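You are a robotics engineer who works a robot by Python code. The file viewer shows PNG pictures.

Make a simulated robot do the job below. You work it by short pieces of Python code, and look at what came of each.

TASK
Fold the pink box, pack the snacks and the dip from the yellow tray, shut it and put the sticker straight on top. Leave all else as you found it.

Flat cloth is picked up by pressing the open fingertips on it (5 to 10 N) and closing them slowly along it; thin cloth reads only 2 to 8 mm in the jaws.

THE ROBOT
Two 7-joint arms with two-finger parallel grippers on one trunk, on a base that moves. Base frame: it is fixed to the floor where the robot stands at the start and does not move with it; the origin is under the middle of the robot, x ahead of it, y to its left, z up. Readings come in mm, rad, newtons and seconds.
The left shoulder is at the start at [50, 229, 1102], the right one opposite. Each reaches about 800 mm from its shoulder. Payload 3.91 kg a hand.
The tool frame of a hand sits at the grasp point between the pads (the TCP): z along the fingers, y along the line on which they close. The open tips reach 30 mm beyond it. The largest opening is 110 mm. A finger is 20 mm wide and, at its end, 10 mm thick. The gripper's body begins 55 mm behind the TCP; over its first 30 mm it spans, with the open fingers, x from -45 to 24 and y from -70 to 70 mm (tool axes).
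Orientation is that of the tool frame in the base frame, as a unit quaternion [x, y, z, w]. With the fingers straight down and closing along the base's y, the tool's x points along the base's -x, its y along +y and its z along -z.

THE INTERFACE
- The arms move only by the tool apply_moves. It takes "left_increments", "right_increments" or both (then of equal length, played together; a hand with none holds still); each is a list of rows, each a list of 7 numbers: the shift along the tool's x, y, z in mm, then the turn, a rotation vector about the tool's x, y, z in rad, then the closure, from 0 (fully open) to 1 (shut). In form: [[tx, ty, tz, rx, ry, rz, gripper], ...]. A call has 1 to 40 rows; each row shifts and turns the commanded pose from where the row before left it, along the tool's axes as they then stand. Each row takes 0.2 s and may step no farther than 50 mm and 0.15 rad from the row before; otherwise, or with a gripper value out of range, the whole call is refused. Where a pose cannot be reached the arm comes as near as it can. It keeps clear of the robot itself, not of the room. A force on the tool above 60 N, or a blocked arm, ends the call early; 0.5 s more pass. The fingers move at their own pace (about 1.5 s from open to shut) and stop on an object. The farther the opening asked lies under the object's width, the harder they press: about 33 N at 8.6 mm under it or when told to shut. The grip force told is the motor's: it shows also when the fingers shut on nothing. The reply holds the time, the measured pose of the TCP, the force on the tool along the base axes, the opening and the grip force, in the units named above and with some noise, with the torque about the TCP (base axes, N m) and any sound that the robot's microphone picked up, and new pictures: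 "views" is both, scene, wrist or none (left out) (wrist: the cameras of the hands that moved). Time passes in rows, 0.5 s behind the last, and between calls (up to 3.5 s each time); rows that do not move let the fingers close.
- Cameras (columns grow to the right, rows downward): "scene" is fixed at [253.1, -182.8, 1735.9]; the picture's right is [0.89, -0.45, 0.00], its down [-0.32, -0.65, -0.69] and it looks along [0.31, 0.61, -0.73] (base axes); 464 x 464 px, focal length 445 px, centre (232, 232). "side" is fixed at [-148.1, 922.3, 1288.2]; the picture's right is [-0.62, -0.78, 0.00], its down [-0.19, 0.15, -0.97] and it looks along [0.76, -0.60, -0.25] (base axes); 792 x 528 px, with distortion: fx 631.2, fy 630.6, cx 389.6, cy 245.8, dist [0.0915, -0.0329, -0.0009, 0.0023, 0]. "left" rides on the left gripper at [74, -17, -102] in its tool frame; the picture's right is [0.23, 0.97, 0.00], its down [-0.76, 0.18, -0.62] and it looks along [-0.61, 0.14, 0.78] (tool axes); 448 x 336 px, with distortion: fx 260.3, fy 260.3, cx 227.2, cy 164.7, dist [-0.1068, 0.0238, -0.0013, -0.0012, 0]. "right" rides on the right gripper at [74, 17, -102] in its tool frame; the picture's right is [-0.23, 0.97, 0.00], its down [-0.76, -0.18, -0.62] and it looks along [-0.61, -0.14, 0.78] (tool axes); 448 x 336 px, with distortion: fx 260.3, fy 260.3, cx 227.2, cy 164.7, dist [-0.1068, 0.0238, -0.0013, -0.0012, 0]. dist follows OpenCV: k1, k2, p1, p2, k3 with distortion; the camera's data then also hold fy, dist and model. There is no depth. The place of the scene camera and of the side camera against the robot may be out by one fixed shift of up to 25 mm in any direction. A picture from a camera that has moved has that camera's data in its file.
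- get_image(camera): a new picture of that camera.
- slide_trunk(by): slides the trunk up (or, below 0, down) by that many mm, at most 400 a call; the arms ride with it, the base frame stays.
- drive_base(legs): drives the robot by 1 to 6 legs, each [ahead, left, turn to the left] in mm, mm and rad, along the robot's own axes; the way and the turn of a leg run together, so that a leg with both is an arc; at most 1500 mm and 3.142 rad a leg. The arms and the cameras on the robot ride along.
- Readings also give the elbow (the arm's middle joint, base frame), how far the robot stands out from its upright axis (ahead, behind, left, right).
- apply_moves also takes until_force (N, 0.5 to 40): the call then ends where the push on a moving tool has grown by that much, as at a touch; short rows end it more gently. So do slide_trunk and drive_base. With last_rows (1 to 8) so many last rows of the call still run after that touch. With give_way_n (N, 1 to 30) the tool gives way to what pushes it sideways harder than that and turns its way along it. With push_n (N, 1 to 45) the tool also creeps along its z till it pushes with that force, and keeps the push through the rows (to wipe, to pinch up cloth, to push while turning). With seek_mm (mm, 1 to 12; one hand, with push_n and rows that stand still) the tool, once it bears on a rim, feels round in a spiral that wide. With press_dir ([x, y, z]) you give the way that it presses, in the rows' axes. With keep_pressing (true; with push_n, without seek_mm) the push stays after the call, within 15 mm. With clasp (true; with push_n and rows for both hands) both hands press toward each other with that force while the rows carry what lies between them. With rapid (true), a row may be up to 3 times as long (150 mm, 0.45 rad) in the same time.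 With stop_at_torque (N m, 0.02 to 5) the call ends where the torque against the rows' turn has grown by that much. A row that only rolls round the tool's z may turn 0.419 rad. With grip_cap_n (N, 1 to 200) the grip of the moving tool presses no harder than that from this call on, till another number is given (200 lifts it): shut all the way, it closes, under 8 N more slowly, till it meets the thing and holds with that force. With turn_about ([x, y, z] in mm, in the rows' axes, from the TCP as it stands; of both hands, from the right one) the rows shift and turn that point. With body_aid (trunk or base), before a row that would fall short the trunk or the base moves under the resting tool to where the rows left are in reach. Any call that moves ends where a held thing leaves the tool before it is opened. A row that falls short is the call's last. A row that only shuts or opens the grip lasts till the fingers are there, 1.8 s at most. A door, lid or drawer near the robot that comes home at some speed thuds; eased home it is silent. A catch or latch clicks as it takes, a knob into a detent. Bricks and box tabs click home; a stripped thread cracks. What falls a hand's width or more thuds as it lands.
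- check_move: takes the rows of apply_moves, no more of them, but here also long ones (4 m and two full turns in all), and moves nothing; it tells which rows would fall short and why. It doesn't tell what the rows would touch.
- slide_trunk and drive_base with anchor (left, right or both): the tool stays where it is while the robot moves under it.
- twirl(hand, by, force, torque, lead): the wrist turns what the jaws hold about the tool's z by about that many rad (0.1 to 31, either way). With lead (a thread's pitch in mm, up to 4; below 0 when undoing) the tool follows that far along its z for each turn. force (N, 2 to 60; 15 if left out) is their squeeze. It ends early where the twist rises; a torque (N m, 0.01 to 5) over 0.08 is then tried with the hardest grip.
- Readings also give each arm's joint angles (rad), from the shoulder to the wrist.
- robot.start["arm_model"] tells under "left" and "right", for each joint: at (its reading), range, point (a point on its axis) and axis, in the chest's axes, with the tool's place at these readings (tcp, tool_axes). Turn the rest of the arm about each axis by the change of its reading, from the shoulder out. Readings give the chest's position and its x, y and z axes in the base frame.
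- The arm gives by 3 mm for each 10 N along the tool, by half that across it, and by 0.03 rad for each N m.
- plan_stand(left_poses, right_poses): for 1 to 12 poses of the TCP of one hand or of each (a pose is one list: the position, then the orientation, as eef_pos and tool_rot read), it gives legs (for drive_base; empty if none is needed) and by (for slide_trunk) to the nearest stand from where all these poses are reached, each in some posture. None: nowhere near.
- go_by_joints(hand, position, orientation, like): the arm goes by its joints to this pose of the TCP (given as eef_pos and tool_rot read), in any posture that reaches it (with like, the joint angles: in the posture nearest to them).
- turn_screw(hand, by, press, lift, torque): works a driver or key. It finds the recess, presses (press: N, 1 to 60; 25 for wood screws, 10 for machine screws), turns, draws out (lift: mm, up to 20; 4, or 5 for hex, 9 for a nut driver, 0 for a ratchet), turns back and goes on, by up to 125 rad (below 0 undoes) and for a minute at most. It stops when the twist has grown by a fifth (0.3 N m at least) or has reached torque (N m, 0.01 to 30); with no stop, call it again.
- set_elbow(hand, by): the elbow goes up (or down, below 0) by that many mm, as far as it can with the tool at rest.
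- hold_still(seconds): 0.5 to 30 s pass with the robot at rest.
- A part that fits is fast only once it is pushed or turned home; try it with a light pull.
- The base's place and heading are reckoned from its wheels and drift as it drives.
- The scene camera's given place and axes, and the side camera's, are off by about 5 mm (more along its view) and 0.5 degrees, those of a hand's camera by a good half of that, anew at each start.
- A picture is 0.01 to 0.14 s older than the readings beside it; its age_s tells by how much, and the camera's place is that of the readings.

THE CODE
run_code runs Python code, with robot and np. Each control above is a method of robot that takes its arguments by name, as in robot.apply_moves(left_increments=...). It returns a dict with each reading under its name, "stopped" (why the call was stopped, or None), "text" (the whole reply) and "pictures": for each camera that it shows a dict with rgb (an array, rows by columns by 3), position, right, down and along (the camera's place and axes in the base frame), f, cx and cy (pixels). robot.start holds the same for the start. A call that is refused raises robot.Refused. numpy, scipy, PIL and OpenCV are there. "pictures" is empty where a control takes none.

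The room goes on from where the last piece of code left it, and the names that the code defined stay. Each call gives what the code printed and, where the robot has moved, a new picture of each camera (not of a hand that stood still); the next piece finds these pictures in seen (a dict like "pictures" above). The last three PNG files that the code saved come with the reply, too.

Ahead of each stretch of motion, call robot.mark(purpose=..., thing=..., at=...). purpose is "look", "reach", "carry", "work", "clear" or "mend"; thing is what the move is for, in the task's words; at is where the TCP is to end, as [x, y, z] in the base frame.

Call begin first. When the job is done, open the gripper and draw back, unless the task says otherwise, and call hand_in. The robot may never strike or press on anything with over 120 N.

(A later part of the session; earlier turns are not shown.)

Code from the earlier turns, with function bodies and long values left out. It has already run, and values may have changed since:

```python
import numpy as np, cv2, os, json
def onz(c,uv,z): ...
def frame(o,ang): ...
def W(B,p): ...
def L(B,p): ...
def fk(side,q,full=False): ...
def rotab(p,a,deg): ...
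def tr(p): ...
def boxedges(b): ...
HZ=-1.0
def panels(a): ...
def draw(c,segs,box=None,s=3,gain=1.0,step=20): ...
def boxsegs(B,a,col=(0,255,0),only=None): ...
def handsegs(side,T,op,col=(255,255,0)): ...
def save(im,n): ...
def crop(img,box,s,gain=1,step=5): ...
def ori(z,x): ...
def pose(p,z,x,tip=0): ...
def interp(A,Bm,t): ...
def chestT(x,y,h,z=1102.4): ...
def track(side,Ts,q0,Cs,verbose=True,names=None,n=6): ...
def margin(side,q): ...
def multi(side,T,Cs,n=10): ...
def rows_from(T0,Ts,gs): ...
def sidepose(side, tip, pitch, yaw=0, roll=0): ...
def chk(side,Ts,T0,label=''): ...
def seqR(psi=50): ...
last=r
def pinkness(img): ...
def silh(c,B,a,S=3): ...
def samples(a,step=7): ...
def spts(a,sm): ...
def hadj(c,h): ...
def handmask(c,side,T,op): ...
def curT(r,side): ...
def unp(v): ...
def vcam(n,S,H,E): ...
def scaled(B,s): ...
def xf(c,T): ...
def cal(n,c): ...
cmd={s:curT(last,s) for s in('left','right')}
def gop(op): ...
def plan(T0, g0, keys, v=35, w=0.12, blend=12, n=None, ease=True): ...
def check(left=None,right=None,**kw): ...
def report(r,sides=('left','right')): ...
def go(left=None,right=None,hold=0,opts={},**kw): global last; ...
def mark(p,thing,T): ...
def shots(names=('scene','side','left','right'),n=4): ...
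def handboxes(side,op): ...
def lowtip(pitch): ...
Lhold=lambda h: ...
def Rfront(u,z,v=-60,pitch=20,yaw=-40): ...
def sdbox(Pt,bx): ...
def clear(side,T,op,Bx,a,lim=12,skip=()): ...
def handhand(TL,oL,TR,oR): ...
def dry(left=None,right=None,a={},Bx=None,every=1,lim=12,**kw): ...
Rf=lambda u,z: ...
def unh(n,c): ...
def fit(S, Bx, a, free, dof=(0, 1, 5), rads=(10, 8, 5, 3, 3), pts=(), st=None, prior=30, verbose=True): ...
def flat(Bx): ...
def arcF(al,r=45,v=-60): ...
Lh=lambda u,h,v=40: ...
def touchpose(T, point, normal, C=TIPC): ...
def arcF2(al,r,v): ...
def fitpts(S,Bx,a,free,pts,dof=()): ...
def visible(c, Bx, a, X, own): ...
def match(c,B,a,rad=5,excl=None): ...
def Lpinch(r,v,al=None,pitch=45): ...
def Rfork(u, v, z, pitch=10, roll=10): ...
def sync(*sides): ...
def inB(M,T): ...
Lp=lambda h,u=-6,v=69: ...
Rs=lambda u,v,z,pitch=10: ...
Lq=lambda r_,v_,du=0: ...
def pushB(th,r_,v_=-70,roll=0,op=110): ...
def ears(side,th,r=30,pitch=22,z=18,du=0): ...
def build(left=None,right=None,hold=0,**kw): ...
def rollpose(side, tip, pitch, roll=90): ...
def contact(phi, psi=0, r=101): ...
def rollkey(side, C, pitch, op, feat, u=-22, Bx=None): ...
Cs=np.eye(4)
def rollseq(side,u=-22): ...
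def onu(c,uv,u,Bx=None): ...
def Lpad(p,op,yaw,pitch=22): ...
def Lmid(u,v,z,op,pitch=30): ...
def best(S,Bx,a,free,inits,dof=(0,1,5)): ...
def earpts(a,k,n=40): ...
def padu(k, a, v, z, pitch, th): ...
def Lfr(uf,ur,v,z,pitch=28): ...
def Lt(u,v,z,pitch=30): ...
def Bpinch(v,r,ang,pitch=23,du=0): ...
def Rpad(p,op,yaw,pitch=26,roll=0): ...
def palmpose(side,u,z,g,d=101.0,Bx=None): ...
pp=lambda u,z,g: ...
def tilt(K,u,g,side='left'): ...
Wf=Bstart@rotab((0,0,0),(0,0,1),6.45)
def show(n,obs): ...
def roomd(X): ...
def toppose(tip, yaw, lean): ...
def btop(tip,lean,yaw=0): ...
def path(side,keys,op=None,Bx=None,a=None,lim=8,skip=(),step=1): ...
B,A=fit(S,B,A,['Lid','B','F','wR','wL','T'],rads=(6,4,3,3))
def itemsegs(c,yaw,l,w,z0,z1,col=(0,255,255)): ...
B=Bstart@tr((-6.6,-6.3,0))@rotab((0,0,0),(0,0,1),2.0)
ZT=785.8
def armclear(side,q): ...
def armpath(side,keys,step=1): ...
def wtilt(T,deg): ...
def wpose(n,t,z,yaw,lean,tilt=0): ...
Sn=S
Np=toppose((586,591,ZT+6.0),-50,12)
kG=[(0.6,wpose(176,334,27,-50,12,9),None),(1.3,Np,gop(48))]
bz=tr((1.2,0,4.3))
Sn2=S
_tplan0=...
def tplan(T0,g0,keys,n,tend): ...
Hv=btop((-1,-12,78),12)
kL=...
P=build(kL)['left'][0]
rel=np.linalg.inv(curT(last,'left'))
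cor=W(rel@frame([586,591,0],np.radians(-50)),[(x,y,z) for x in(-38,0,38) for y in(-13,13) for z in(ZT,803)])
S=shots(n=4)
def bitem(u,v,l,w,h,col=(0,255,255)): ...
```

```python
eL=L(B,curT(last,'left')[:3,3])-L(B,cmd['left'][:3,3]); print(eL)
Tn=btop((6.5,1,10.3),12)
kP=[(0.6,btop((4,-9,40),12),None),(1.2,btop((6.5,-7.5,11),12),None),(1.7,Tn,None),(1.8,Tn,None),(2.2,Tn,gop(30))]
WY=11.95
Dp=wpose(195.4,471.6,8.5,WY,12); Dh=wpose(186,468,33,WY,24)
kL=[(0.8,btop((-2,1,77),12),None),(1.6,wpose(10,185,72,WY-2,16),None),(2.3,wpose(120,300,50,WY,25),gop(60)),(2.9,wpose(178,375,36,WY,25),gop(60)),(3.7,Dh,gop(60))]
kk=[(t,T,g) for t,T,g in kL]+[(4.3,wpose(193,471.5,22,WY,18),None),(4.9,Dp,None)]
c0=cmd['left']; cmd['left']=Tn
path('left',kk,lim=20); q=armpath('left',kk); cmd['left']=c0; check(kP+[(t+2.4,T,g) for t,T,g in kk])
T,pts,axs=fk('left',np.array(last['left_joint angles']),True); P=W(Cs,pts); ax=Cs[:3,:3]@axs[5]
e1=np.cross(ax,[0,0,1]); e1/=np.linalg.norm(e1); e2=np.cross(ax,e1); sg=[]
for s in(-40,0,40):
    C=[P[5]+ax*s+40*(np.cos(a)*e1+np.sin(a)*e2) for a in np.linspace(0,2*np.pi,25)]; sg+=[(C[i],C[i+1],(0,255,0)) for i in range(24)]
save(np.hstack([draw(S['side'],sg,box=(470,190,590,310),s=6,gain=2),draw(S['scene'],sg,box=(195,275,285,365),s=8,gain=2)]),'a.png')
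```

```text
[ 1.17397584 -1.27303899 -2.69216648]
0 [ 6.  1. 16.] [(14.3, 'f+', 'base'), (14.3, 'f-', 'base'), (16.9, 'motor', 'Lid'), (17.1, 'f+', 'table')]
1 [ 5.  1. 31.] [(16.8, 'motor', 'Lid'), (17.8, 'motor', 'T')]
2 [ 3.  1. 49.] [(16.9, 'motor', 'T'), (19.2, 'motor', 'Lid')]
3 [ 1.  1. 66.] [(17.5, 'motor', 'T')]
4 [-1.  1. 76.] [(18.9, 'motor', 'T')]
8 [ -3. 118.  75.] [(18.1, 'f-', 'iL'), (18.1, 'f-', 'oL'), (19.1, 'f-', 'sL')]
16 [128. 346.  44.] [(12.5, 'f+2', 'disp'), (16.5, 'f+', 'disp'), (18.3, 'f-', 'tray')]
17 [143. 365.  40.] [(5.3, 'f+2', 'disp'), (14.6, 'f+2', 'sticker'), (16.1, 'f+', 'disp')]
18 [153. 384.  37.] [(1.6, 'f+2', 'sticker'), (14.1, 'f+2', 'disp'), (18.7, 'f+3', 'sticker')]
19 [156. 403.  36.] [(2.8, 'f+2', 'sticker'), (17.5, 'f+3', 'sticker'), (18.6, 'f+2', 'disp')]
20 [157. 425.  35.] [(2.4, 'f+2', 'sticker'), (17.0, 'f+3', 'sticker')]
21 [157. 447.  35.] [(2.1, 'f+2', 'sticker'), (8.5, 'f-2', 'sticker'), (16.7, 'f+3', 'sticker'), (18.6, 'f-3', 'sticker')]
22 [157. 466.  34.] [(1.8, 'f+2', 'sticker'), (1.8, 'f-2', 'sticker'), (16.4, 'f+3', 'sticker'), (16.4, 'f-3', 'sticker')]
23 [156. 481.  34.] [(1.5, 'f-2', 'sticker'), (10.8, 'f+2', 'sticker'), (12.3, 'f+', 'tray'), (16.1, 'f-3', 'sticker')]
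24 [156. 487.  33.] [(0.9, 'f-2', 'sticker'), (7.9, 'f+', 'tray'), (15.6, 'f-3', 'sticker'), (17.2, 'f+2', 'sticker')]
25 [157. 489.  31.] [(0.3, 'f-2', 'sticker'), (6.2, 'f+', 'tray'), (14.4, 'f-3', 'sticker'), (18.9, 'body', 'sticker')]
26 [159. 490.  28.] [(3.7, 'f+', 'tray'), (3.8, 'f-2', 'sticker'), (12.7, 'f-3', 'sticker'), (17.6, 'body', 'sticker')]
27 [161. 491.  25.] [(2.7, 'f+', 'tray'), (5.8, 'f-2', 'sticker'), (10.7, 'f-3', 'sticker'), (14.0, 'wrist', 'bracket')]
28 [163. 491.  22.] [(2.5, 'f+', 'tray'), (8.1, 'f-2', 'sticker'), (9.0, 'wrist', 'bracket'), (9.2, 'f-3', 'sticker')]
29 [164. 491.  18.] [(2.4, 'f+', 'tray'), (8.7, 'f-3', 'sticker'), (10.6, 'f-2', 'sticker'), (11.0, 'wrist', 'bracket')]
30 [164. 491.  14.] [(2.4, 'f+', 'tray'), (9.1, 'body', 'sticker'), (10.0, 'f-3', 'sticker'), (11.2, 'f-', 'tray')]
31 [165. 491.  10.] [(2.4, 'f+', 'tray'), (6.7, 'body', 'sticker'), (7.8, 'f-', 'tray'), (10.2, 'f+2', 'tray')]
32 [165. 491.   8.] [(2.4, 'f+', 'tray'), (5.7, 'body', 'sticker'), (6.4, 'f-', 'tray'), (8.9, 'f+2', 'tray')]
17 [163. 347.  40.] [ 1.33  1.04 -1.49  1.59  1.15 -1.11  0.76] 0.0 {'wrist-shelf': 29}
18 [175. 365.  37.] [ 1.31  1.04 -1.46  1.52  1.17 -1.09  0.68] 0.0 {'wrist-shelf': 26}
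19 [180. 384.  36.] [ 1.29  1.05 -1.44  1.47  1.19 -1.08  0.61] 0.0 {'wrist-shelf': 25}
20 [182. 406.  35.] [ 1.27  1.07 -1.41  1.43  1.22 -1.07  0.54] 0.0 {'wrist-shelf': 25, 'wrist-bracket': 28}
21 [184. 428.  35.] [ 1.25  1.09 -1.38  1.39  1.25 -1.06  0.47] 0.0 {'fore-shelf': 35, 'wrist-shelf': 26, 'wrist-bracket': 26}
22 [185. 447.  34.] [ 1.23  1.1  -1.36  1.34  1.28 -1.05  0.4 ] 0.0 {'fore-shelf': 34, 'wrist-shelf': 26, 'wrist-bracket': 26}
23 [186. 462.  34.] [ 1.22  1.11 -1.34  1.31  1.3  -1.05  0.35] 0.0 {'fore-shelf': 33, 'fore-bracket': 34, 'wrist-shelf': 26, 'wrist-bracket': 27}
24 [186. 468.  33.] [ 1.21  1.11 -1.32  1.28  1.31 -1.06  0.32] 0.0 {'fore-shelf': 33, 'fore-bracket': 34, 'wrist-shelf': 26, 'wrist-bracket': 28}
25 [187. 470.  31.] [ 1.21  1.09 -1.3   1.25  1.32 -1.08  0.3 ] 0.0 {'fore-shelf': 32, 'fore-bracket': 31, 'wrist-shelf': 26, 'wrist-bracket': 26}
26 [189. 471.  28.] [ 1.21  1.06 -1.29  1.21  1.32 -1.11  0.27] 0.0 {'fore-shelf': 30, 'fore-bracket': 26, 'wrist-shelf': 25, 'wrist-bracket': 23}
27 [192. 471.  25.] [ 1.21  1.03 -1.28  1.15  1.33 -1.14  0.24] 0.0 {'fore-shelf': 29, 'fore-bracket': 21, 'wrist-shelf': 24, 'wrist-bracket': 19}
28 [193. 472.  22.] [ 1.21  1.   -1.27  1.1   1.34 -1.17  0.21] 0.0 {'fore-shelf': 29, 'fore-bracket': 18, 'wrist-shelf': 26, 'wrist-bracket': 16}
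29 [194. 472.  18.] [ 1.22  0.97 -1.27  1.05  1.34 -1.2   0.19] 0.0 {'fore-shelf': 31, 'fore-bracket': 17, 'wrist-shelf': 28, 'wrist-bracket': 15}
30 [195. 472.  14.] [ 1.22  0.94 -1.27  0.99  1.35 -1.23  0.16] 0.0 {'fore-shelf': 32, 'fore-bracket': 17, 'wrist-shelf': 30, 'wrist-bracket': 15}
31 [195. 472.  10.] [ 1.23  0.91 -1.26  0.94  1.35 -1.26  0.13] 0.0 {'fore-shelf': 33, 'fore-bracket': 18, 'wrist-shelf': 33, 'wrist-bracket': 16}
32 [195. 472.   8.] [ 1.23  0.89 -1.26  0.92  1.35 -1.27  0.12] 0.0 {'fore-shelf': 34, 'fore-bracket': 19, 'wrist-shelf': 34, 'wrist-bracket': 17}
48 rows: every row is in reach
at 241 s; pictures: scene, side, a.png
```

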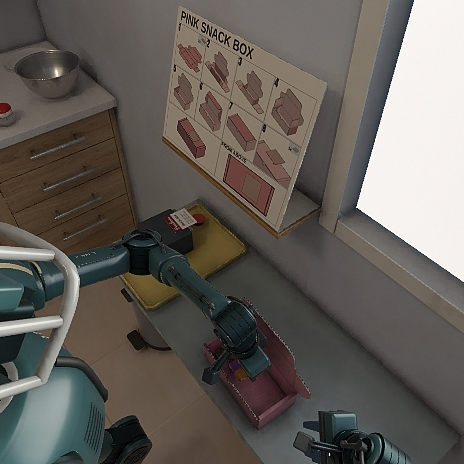

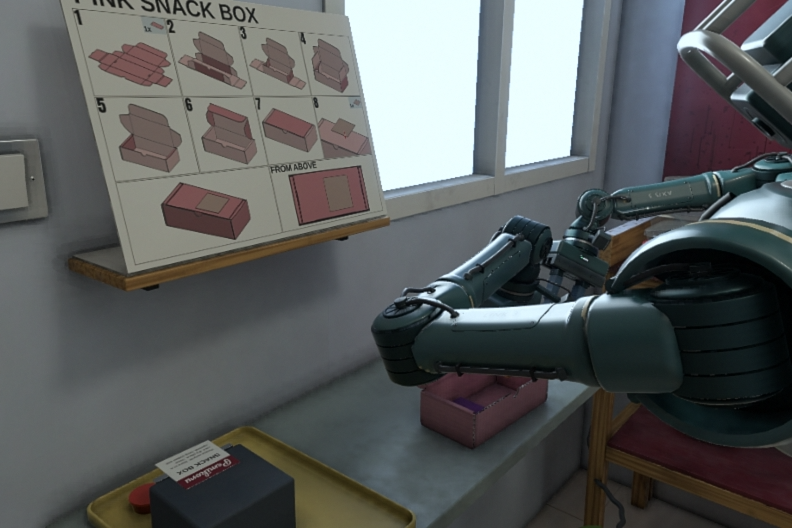

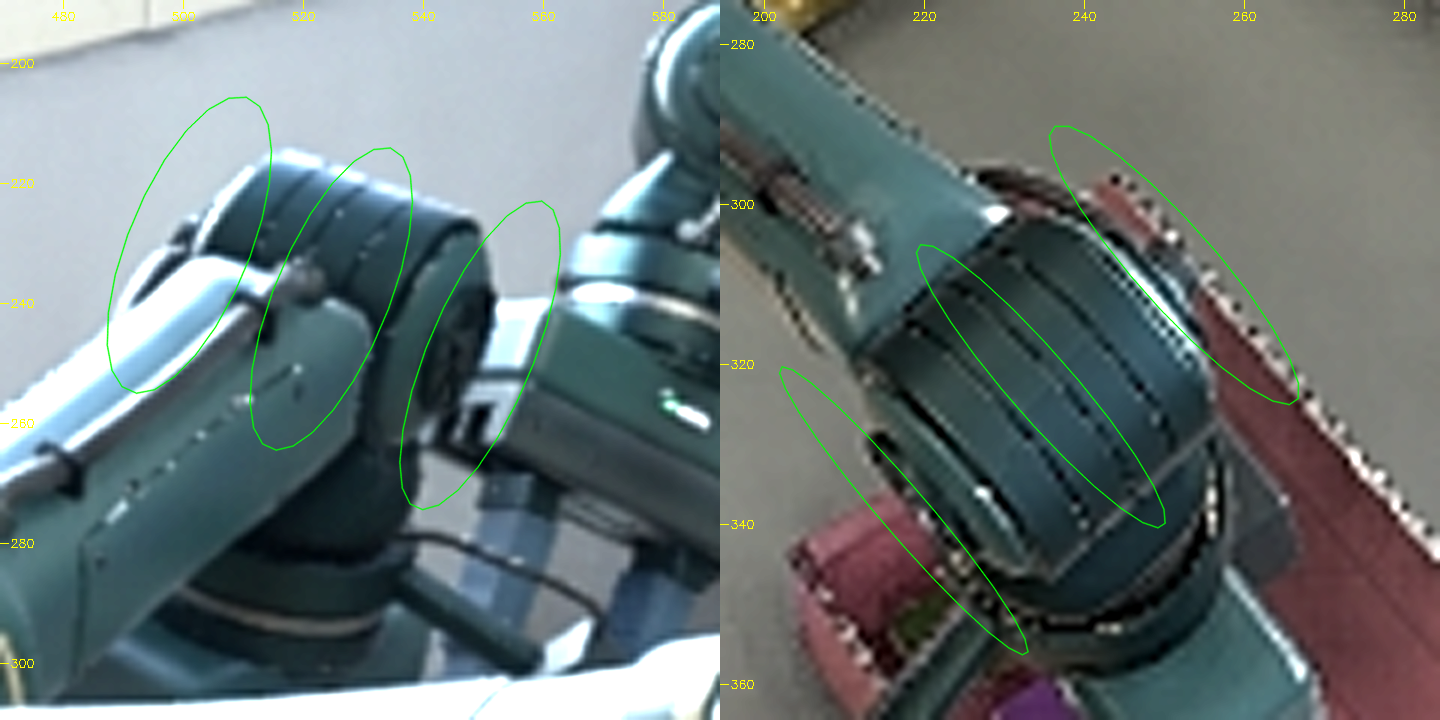

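```python
def armclear(side,q):
    T,pts,axs=fk(side,q,True); P=W(Cs,pts); ax=(Cs[:3,:3]@axs.T).T
    out={}
    fore=np.vstack([np.linspace(P[3],P[4],3),np.linspace(P[4],P[5],8)]); wr=np.array([P[5]+ax[5]*s for s in(-15,0,15)])
    for nm,X,r in(('fore',fore,38),('wrist',wr,38),('elbow',P[3:4],65)):
        for k,d in roomd(X).items():
            if d-r<25: out[nm+'-'+k]=round(float(d-r))
    return out
mark('carry','orange snack',Tn); go(kP,hold=1)
Dp=wpose(195.4,471.6,8.5,WY,10); Dh=wpose(196,468,32,WY,18); bz=tr((1,0.5,4))
kL=[(0.8,btop((-2,1,77),12),None),(1.6,wpose(15,180,72,WY-2,15),None),(2.3,wpose(150,285,50,WY,20),gop(54)),(2.9,wpose(194,368,35,WY,19),gop(54)),(3.7,Dh,gop(54))]
path('left',kL+[(4.5,Dp,None)],lim=14); armpath('left',kL+[(4.5,Dp,None)]);
```

```text
left tip(box) [ 4.7 -0.4  6.5] err [-1.5 -1.7 -3.8] [-0.     0.003  0.002] F(box) [ 0.  -0.5 -0.7] M [0.01, -0.01, 0.04] open 29.9 grip 0.0 q [ 1.16  0.21 -1.4   1.66  0.97 -1.65  1.41]
t 244.0 stopped: None ["left joints allow a turn about the tool's z of: [4.538, -2.094]"]
15 [150. 329.  44.] [(12.5, 'wrist', 'shelf')]
16 [161. 352.  40.] [(9.6, 'wrist', 'shelf')]
17 [169. 373.  36.] [(12.9, 'wrist', 'shelf')]
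18 [172. 395.  35.] [(13.0, 'f+2', 'sticker')]
19 [173. 419.  34.] [(3.0, 'wrist', 'bracket')]
20 [171. 444.  34.] [(1.7, 'wrist', 'bracket')]
21 [169. 466.  33.] [(1.6, 'wrist', 'bracket')]
22 [167. 482.  33.] [(1.5, 'wrist', 'bracket')]
23 [166. 488.  32.] [(0.3, 'wrist', 'bracket'), (8.8, 'f+', 'tray'), (14.0, 'f-2', 'sticker')]
24 [166. 489.  28.] [(1.2, 'wrist', 'bracket'), (7.5, 'f+', 'tray')]
25 [166. 490.  22.] [(6.0, 'wrist', 'bracket'), (6.5, 'f+', 'tray')]
26 [165. 491.  16.] [(5.9, 'f+', 'tray'), (11.6, 'wrist', 'bracket'), (12.6, 'body', 'sticker'), (13.7, 'f-', 'tray')]
27 [165. 491.  11.] [(5.5, 'f+', 'tray'), (8.7, 'body', 'sticker'), (8.8, 'f-', 'tray'), (11.3, 'f+2', 'tray')]
28 [165. 491.   8.] [(5.4, 'f+', 'tray'), (6.8, 'f-', 'tray'), (7.3, 'body', 'sticker'), (9.4, 'f+2', 'tray')]
14 [153. 289.  49.] [ 1.42  0.91 -1.56  1.59  1.21 -1.23  0.86] 0.0 {'wrist-shelf': 24}
15 [168. 311.  44.] [ 1.39  0.92 -1.53  1.51  1.23 -1.21  0.77] 0.0 {'wrist-shelf': 19}
16 [180. 333.  40.] [ 1.37  0.92 -1.5   1.42  1.25 -1.19  0.68] 0.0 {'fore-shelf': 25, 'wrist-shelf': 19}
17 [190. 354.  36.] [ 1.35  0.92 -1.48  1.35  1.27 -1.18  0.59] 0.0 {'fore-shelf': 25, 'wrist-shelf': 21}
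18 [195. 375.  35.] [ 1.33  0.93 -1.45  1.29  1.29 -1.18  0.52] 0.0 {'wrist-shelf': 23}
19 [197. 399.  34.] [ 1.32  0.95 -1.42  1.24  1.31 -1.17  0.44] 0.0 {'wrist-shelf': 24, 'wrist-bracket': 18}
20 [198. 424.  34.] [ 1.3   0.97 -1.39  1.2   1.33 -1.17  0.36] 0.0 {'fore-bracket': 18, 'wrist-shelf': 24, 'wrist-bracket': 12}
21 [197. 446.  33.] [ 1.29  0.99 -1.37  1.16  1.35 -1.17  0.3 ] 0.0 {'fore-bracket': 16, 'wrist-shelf': 25, 'wrist-bracket': 12}
22 [196. 462.  33.] [ 1.28  1.   -1.35  1.12  1.36 -1.17  0.24] 0.0 {'fore-bracket': 16, 'wrist-bracket': 14}
23 [196. 468.  32.] [ 1.27  1.   -1.33  1.1   1.37 -1.18  0.22] 0.0 {'fore-bracket': 16, 'wrist-bracket': 16}
24 [196. 470.  28.] [ 1.26  0.98 -1.32  1.07  1.37 -1.2   0.2 ] 0.0 {'fore-bracket': 16, 'wrist-bracket': 16}
25 [196. 470.  22.] [ 1.26  0.95 -1.31  1.01  1.37 -1.23  0.17] 0.0 {'fore-bracket': 17, 'wrist-bracket': 17}
26 [196. 471.  16.] [ 1.26  0.91 -1.31  0.94  1.38 -1.26  0.14] 0.0 {'fore-bracket': 20, 'wrist-bracket': 20}
27 [195. 471.  11.] [ 1.26  0.88 -1.3   0.89  1.38 -1.28  0.11] 0.0 {'fore-bracket': 23, 'wrist-bracket': 23}
28 [195. 472.   8.] [ 1.26  0.87 -1.3   0.86  1.38 -1.29  0.1 ] 0.0 {'fore-bracket': 25, 'wrist-bracket': 25}
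at 244 s; pictures: scene, left, side
```

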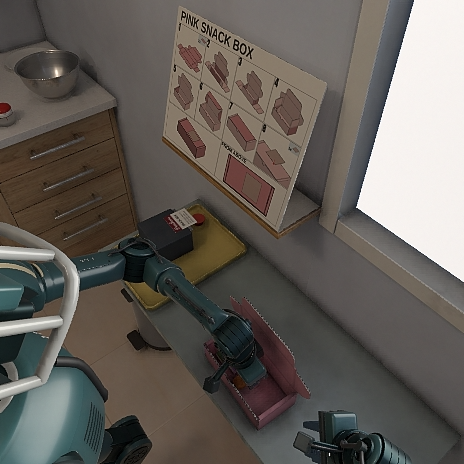

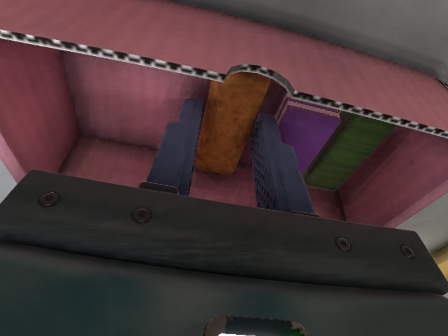

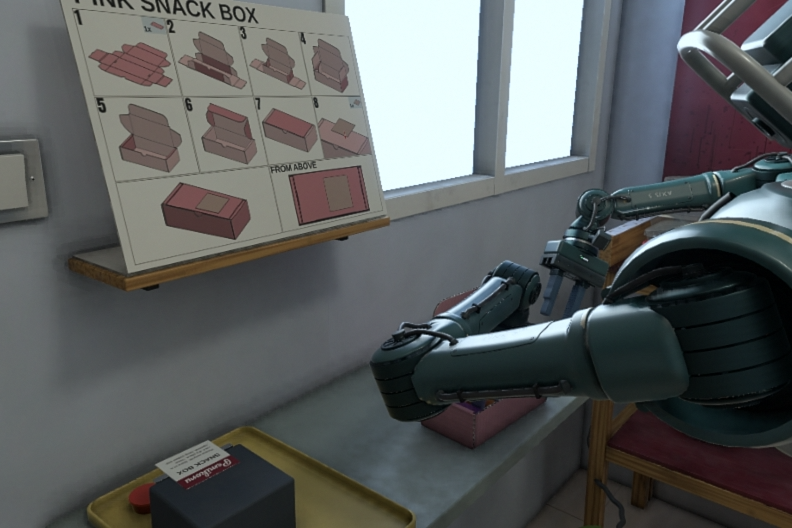

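```python
Dh=wpose(196.5,470,34,WY,20)
kL=[(0.8,btop((-2,1,78),12),None),(1.6,wpose(15,180,73,WY-2,15),None),(2.3,wpose(150,285,52,WY,21),gop(54)),(2.9,wpose(195,368,37,WY,21),gop(54)),(3.7,Dh,gop(54))]
mark('reach','dip',Dp); go(kL)
S=shots(n=6)
def cup(c,r=21,z=803,col=(0,255,255)):
    C=[np.array([c[0]+r*np.cos(a),c[1]+r*np.sin(a),z]) for a in np.linspace(0,2*np.pi,25)]; return [(C[i],C[i+1],col) for i in range(24)]
cs=cup((573.1,729.2))
save(draw(S['left'],cs,s=2,gain=1.4),'a.png'); save(np.hstack([draw(S['side'],cs+handsegs('left',curT(last,'left'),54),box=(90,260,290,528),s=4,gain=2),draw(S['scene'],cs,box=(150,150,250,284),s=8,gain=1.8)]),'b.png')
print(armclear('left',last['left_joint angles']),L(Wf,W(curT(last,'left'),[0,0,30])))
```

```text
left tip(box) [166.4 489.9  31.7] err [ 0.1  0.1 -2.3] [ 0.    -0.001 -0.001] F(box) [ 0.2  0.8 -0.2] M [-0.01, 0.01, 0.01] open 54.3 grip 0.0 q [ 1.14  1.01 -1.13  1.15  1.26 -1.21  0.22]
t 249.3 stopped: None ["left joints allow a turn about the tool's z of: [3.142, -2.793]"]
{'fore-bracket': 20, 'wrist-bracket': 20} [196.64377665 470.02401442  31.66908032]
at 249 s; pictures: scene, left, side, a.png, b.png
```

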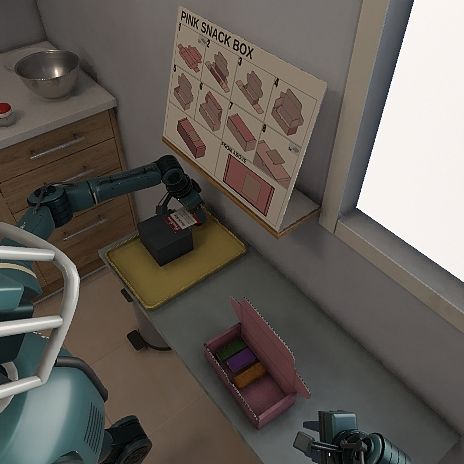

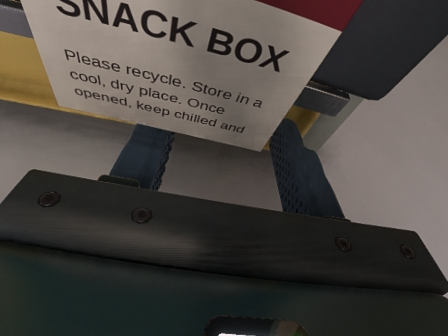

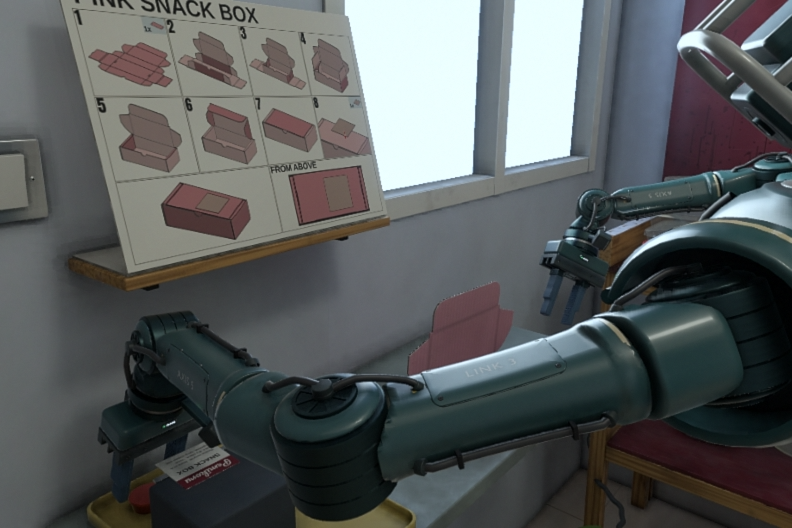

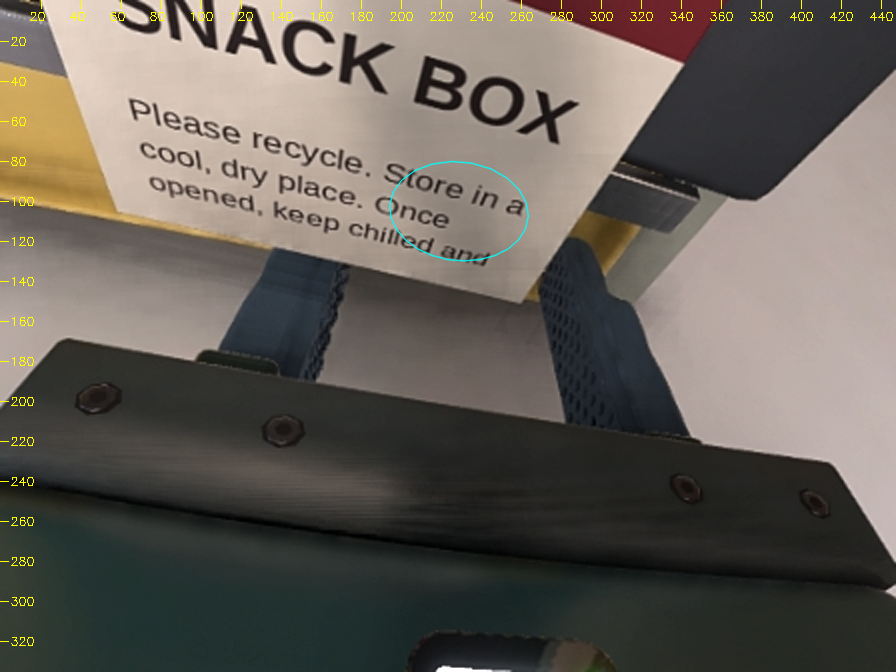

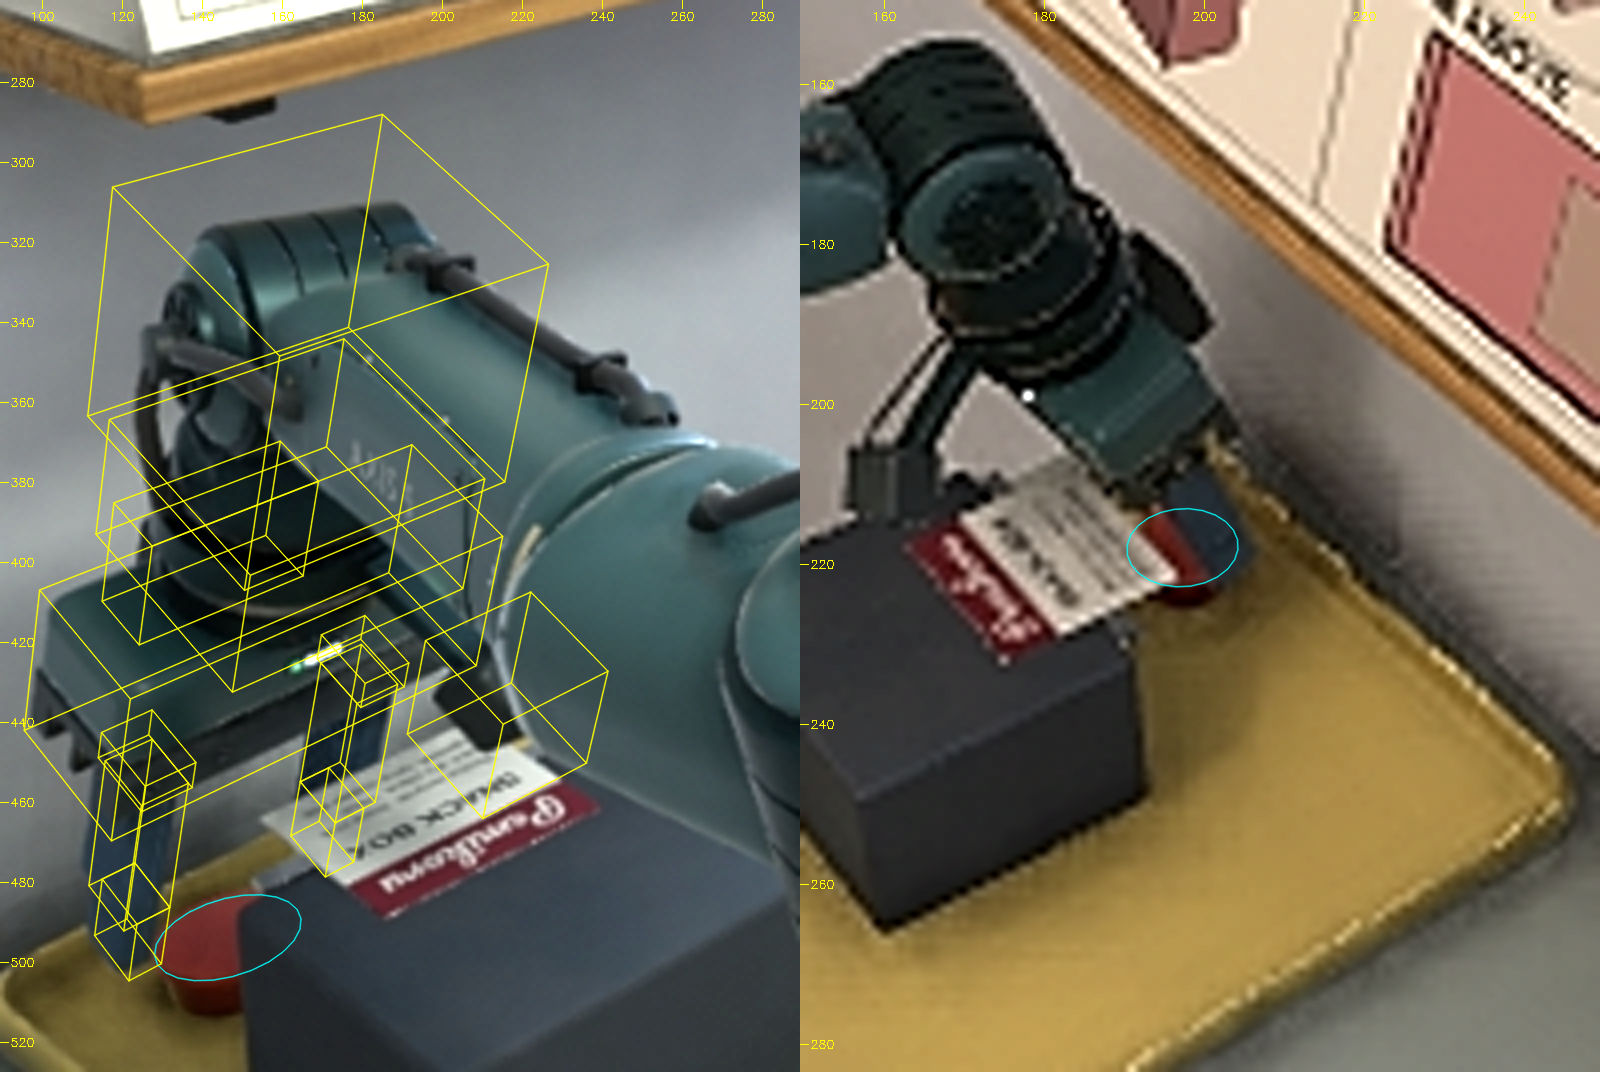

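```python
Sd=S
show('st FR',[(Sd['left'],(57.5,104.7)),(Sn['left'],(371,81.5)),(Sn2['left'],(356.7,67.5))])
show('bar R outer',[(Sn['left'],(297.3,72.7)),(Sn2['left'],(215.7,28.5))])
for z in (862,864,866):
    print(z,[L(Wf,onz(Sd['left'],p,z)).round(1).tolist() for p in [(57.5,104.7),(260,150.5),(341,31),(338,116),(348.5,94.5)]])
print(clear('left',Dp,54,B,A,14))
```

```text
st FR [543.  659.  861.5] wall fr [151.4 409.2  78. ] [array([0.5, 3.8]), array([-1.9, -0.7]), array([-1.6, -3.1])]
bar R outer [522.7 641.1 860.2] wall fr [127.9 395.9  76.7] [array([-0.6,  0.8]), array([ 0.9, -1.3])]
862 [[148.9, 410.0, 78.5], [152.5, 477.6, 78.5], [105.6, 480.0, 78.5], [128.8, 493.4, 78.5], [120.7, 491.5, 78.5]]
864 [[146.3, 411.7, 80.5], [149.8, 476.7, 80.5], [104.7, 479.0, 80.5], [127.0, 491.9, 80.5], [119.2, 490.1, 80.5]]
866 [[143.8, 413.4, 82.5], [147.1, 475.8, 82.5], [103.8, 478.0, 82.5], [125.2, 490.5, 82.5], [117.7, 488.7, 82.5]]
[(5.4, 'f+', 'tray'), (6.8, 'f-', 'tray'), (7.3, 'body', 'sticker'), (9.4, 'f+2', 'tray'), (9.6, 'f+', 'table'), (9.6, 'f-', 'table')]
at 249 s; pictures: none, as the robot has not moved
```

```python
Dp=wpose(195,471,12,WY,10)
go([(1.0,Dp,gop(54)),(1.1,Dp,gop(54)),(1.6,Dp,gop(36))],hold=3)
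S=shots(('side','scene','left'),4)
save(np.hstack([draw(S['side'],cs,box=(90,394,290,528),s=5,gain=2),draw(S['scene'],cs,box=(160,170,240,254),s=8,gain=1.8)[:670]]),'b.png'); print(L(Wf,W(curT(last,'left'),[0,0,30])))
```

```text
left tip(box) [164.8 490.7   9.6] err [ 0.2 -0.1 -2.4] [ 0.001  0.006 -0.001] F(box) [0. 0. 0.] M [-0.02, 0.01, -0.01] open 42.1 grip 10.0 q [ 1.2   0.86 -1.15  0.88  1.28 -1.35  0.1 ]
t 252.5 stopped: None ["left joints allow a turn about the tool's z of: [2.967, -2.967]"]
[195.07734039 470.96479198   9.58168768]
at 253 s; pictures: scene, left, side, b.png
```

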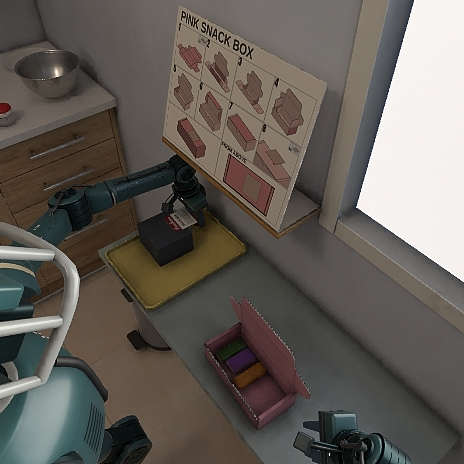

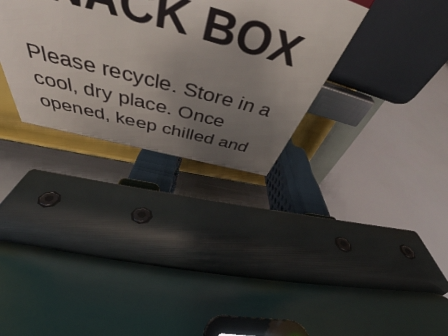

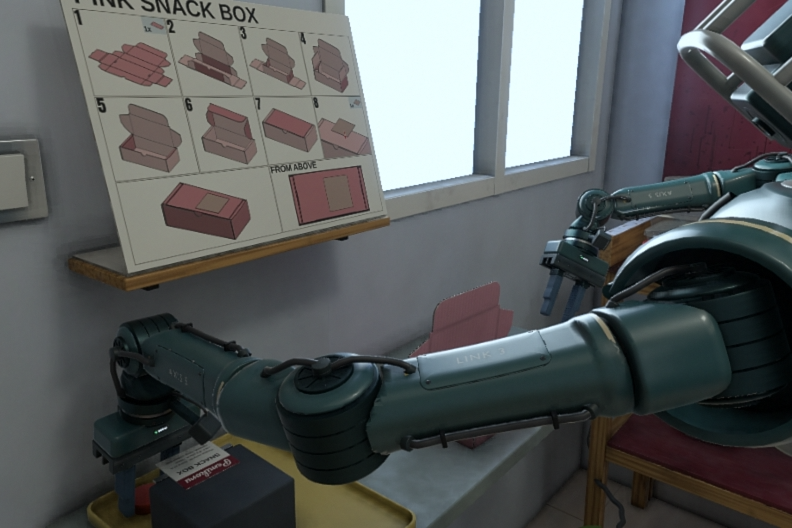

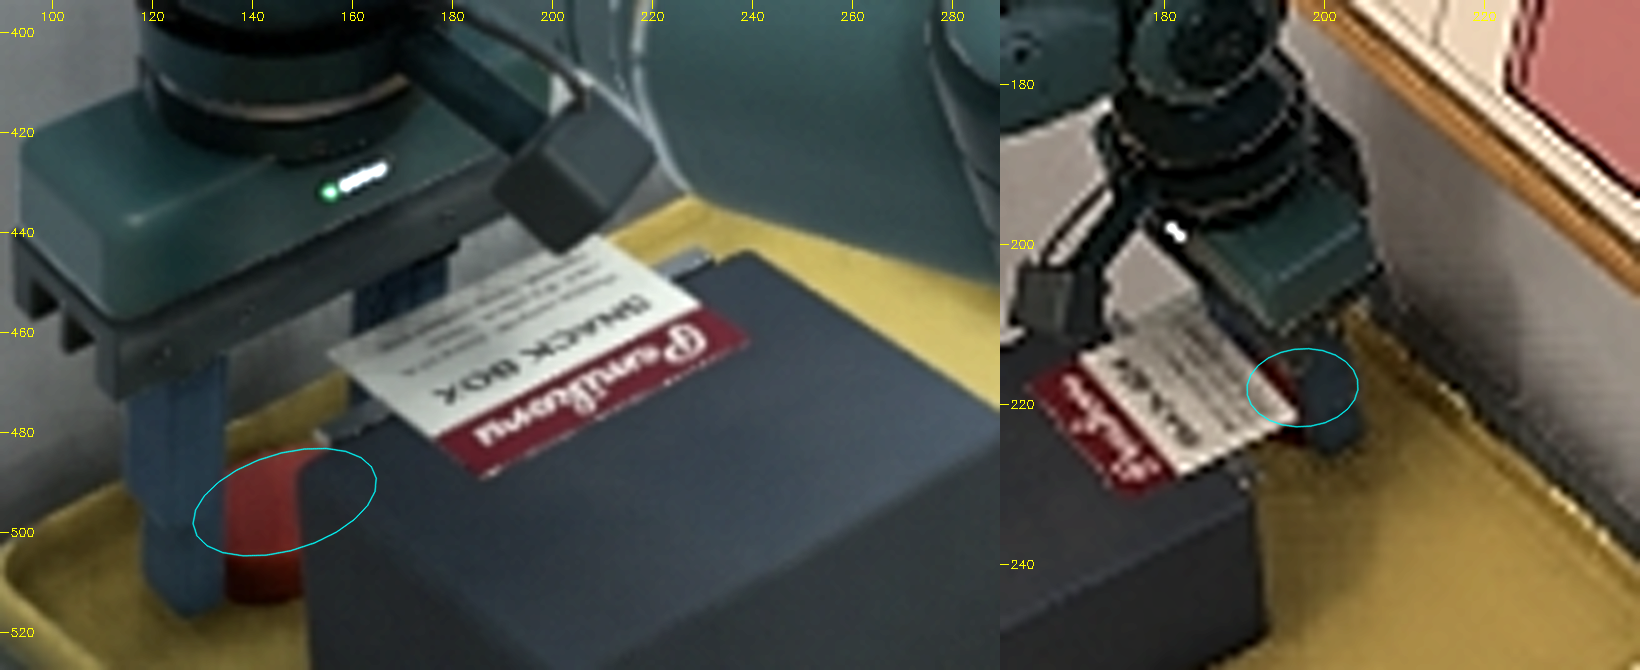

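```python
Sd2=S
Hv=btop((-4,-52,79),10)
kL=[(0.5,wpose(197,466,21,WY,10),None),(1.3,wpose(192,375,24,WY,10),None),(1.9,wpose(135,325,40,WY,10),None),(2.5,wpose(50,255,70,WY-1,10),None),(3.0,wpose(0,150,84,WY-3,10),None),(4.1,Hv,None)]
path('left',kL,lim=12); armpath('left',kL); check(kL); print(handhand(btop((0,-53,8),10),46,curT(last,'right'),36),handhand(Hv,46,curT(last,'right'),36))
mark('carry','dip',btop((0,-53,8),10)); go(kL)
S=shots(n=4)
save(draw(S['left'],boxsegs(B,A)+bitem(7,73,70,25,15)+bitem(11.5,38,59.5,30,17)+bitem(4.7,-0.4,75,26,17),box=(40,0,448,240),s=4,gain=1.4),'a.png')
```

```text
1 [166. 488.  19.] [(7.9, 'wrist', 'bracket')]
2 [167. 484.  21.] [(5.6, 'wrist', 'bracket')]
3 [169. 469.  22.] [(4.9, 'wrist', 'bracket')]
4 [170. 445.  23.] [(4.4, 'wrist', 'bracket')]
5 [171. 418.  23.] [(4.5, 'wrist', 'bracket')]
9 [120. 344.  39.] [(6.2, 'wrist', 'shelf')]
0 [195. 470.  15.] [ 1.21  0.86 -1.16  0.87  1.29 -1.35  0.09] 0.0 {'fore-bracket': 19, 'wrist-bracket': 19}
1 [196. 468.  19.] [ 1.22  0.86 -1.16  0.88  1.29 -1.36  0.1 ] 0.0 {'fore-bracket': 14, 'wrist-bracket': 14}
2 [197. 464.  21.] [ 1.23  0.85 -1.17  0.88  1.29 -1.36  0.11] 0.0 {'fore-bracket': 12, 'wrist-bracket': 12}
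3 [198. 449.  22.] [ 1.23  0.85 -1.18  0.92  1.29 -1.37  0.16] 0.0 {'fore-bracket': 11, 'wrist-bracket': 11}
4 [197. 425.  23.] [ 1.23  0.84 -1.2   0.98  1.28 -1.37  0.23] 0.0 {'fore-bracket': 13, 'wrist-bracket': 10}
5 [195. 398.  23.] [ 1.23  0.82 -1.22  1.05  1.27 -1.38  0.31] 0.0 {'wrist-bracket': 17}
7 [181. 358.  27.] [ 1.24  0.83 -1.25  1.19  1.26 -1.4   0.46] 0.0 {'fore-shelf': 24, 'wrist-shelf': 23}
8 [162. 344.  32.] [ 1.24  0.87 -1.27  1.33  1.26 -1.41  0.55] 0.0 {'fore-shelf': 19, 'wrist-shelf': 18}
9 [139. 328.  39.] [ 1.24  0.91 -1.29  1.46  1.27 -1.43  0.64] 0.0 {'fore-shelf': 20, 'wrist-shelf': 15}
10 [115. 310.  47.] [ 1.25  0.95 -1.31  1.6   1.27 -1.45  0.75] 0.0 {'wrist-shelf': 21}
22 rows: every row is in reach
59.9 74.1
left tip(box) [ -3.1 -54.2  75.9] err [ 1.4 -1.9 -3.1] [-0.006  0.008  0.003] F(box) [0.1 0.4 0. ] M [0.0, 0.03, 0.0] open 42.1 grip 10.1 q [ 1.3   0.04 -1.34  1.54  1.12 -1.75  1.46]
t 257.3 stopped: None ["left joints allow a turn about the tool's z of: [4.538, -1.745]"]
at 257 s; pictures: scene, left, side, a.png
```

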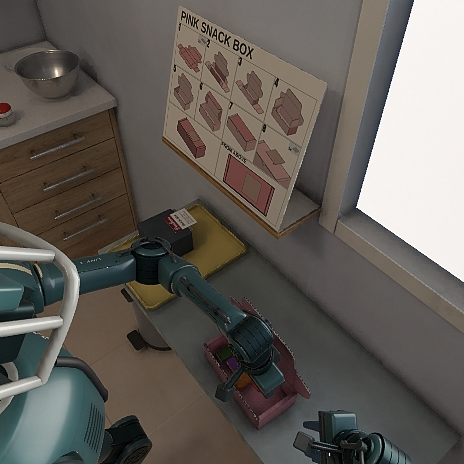

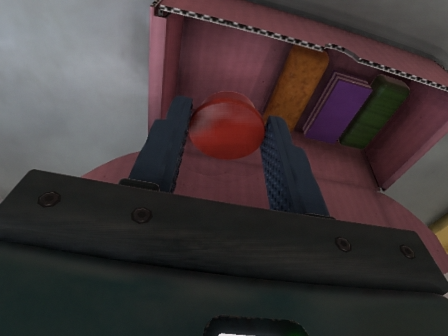

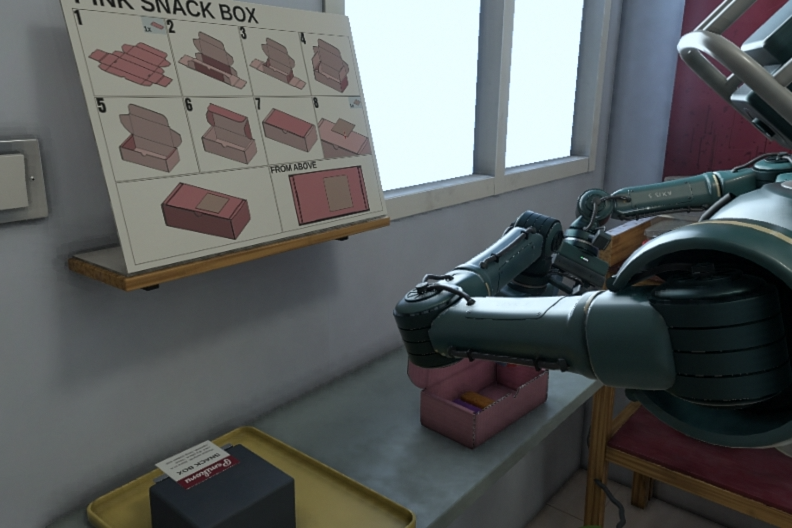

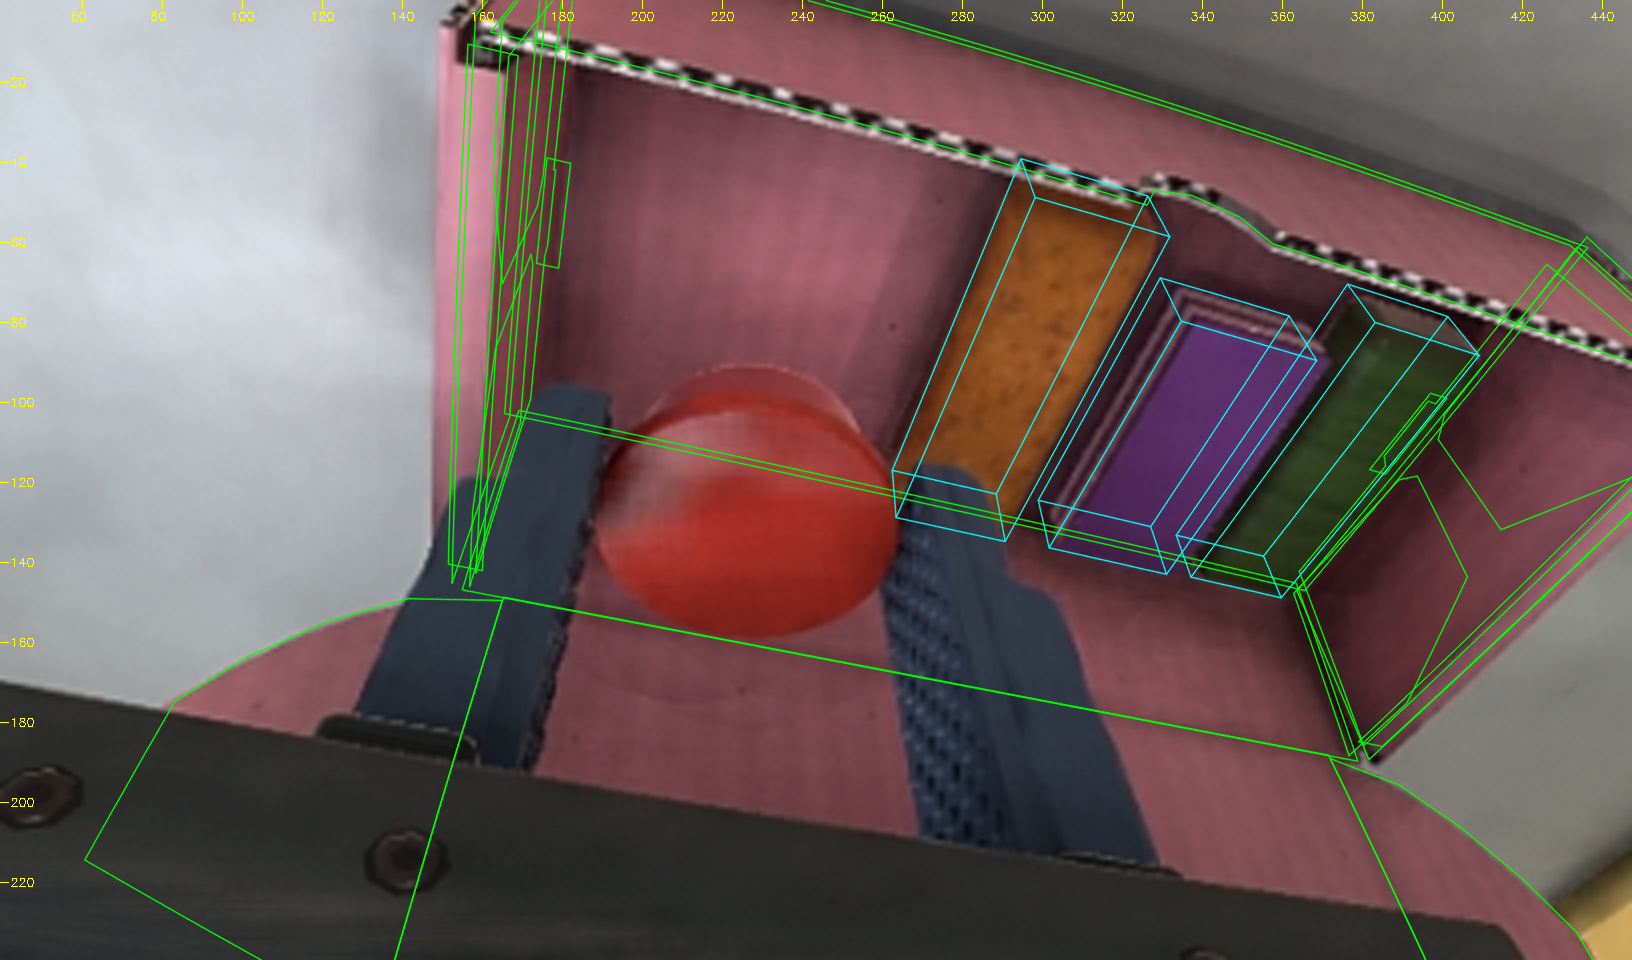

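```python
print(HZ)
def PT(a):
    g=lambda k:a.get(k,0.)
    Bk=rotab((49.5,0,HZ),(0,-1,0),g('B')); Ld=Bk@rotab((104.5,0,HZ),(0,-1,0),g('Lid'))
    return {'B':Bk,'Lid':Ld,'T':Ld@rotab((200,0,HZ),(0,-1,0),g('T')),'wL':Ld@rotab((0,92,HZ),(1,0,0),g('wL')),'wR':Ld@rotab((0,-92,HZ),(-1,0,0),g('wR'))}
def wingpose(side,a,atip=63,d=25,lam=10,Bx=None):
    s=1 if side=='left' else -1; l=np.radians(lam)
    return (B if Bx is None else Bx)@PT(a)['wL' if s>0 else 'wR']@pose((104.5+atip,s*(92+d),HZ),(-np.cos(l),-s*np.sin(l),0),(-np.sin(l),s*np.cos(l),0),30)
Tn=btop((3,-51,11.2),10)
kP=[(0.6,btop((0,-50.5,42),10),None),(1.3,Tn,None),(1.5,Tn,None),(1.7,Tn,gop(47.5))]
seq={}
for s in('left','right'):
    seq[s]=[wingpose(s,A,98),wingpose(s,A)]+[wingpose(s,dict(A,wL=w,wR=w)) for w in(30,60,96)]+[wingpose(s,dict(A,wL=96,wR=96,Lid=l)) for l in(25,42,58)]
    track(s,seq[s],last[s+'_joint angles'],Cs)
    print([L(B,W(T,[0,0,30])).round(0).tolist() for T in seq[s]])
for i,a in enumerate([A,A]+[dict(A,wL=w,wR=w) for w in(30,60,96)]+[dict(A,wL=96,wR=96,Lid=l) for l in(25,42,58)]):
    print(i,clear('left',seq['left'][i],3,B,a,14,skip=('wL',)),handhand(seq['left'][i],3,seq['right'][i],3))
```

```text
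-1.0
0 [ 1.58  0.63 -1.44  1.72  1.6  -1.51 -0.45] err 0.0 elbow [312. 397.   6.] wrist [466. 142.  46.]
1 [ 1.56  0.64 -1.52  1.72  1.57 -1.42 -0.46] err 0.0 elbow [311. 397.  -1.] wrist [469. 142.  12.]
2 [ 1.58  0.66 -1.55  1.85  1.47 -1.39  0.18] err 0.0 elbow [307. 403.   2.] wrist [438. 133.   9.]
3 [ 1.6   0.62 -1.58  1.91  1.39 -1.43  0.82] err 0.0 elbow [315. 392.   8.] wrist [416. 109.   7.]
4 [ 1.65  0.5  -1.64  1.88  1.37 -1.5   1.53] err 0.0 elbow [331. 360.  20.] wrist [409.  70.   6.]
5 [ 1.65  0.51 -1.75  2.13  1.02 -1.5   1.82] err 0.0 elbow [329. 364.  18.] wrist [338.  68. -28.]
6 [ 1.51  0.47 -1.85  2.28  0.55 -1.68  2.02] err 0.0 elbow [334. 353. -22.] wrist [275.  65. -85.]
7 [ 1.2   0.46 -1.87  2.28 -0.03 -1.87  1.95] err 0.0 elbow [ 315.  350. -109.] wrist [ 233.   64. -153.]
[[45.0, 117.0, 151.0], [48.0, 117.0, 117.0], [35.0, 114.0, 116.0], [26.0, 104.0, 115.0], [23.0, 89.0, 114.0], [8.0, 89.0, 104.0], [-5.0, 89.0, 88.0], [-12.0, 89.0, 71.0]]
0 [ 1.5   0.67 -1.33  1.69 -1.57  1.58 -3.  ] err 222.9 elbow [ 305. -406.  -13.] wrist [ 478. -168.   46.]
1 [ 1.52  0.68 -1.46  1.69 -1.57  1.46 -3.  ] err 226.5 elbow [ 303. -409.  -11.] wrist [ 481. -168.   12.]
2 [ 1.65  0.72 -1.65  1.82 -1.59  1.32 -3.  ] err 195.5 elbow [ 295. -419.   19.] wrist [ 449. -161.    9.]
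3 [ 1.69  0.69 -1.69  1.9  -1.69  1.33 -2.47] err 3.6 elbow [ 300. -411.   27.] wrist [ 425. -138.    7.]
4 [ 1.72  0.58 -1.72  1.9  -1.73  1.41 -1.74] err 0.0 elbow [ 317. -383.   37.] wrist [ 416. -100.    6.]
5 [ 1.71  0.63 -1.82  2.17 -2.12  1.37 -1.44] err 0.0 elbow [ 310. -396.   31.] wrist [ 344. -103.  -28.]
6 [ 1.63  0.6  -1.97  2.34 -2.62  1.5  -1.15] err 0.0 elbow [ 316. -390.    7.] wrist [ 281. -106.  -85.]
7 [ 1.84  0.21 -2.49  2.35 -2.86  1.63 -0.52] err 10.9 elbow [ 349. -283.   65.] wrist [ 240. -107. -153.]
[[45.0, -117.0, 151.0], [48.0, -117.0, 117.0], [35.0, -114.0, 116.0], [26.0, -104.0, 115.0], [23.0, -89.0, 114.0], [8.0, -89.0, 104.0], [-5.0, -89.0, 88.0], [-12.0, -89.0, 71.0]]
0 [] 180.1
1 [] 180.1
2 [] 153.9
3 [] 99.7
4 [(10.5, 'body', 'T'), (12.9, 'f-', 'Lid')] 53.5
5 [(10.5, 'body', 'T'), (12.9, 'f-', 'Lid')] 53.5
6 [(10.5, 'body', 'T'), (12.9, 'f-', 'Lid')] 53.5
7 [(7.2, 'f+', 'iL'), (7.2, 'f+', 'oL'), (8.0, 'f+', 'sL'), (10.5, 'body', 'T'), (12.9, 'f-', 'Lid'), (13.2, 'f-', 'sL'), (13.3, 'f-', 'iL')] 53.5
at 257 s; pictures: none, as the robot has not moved
```

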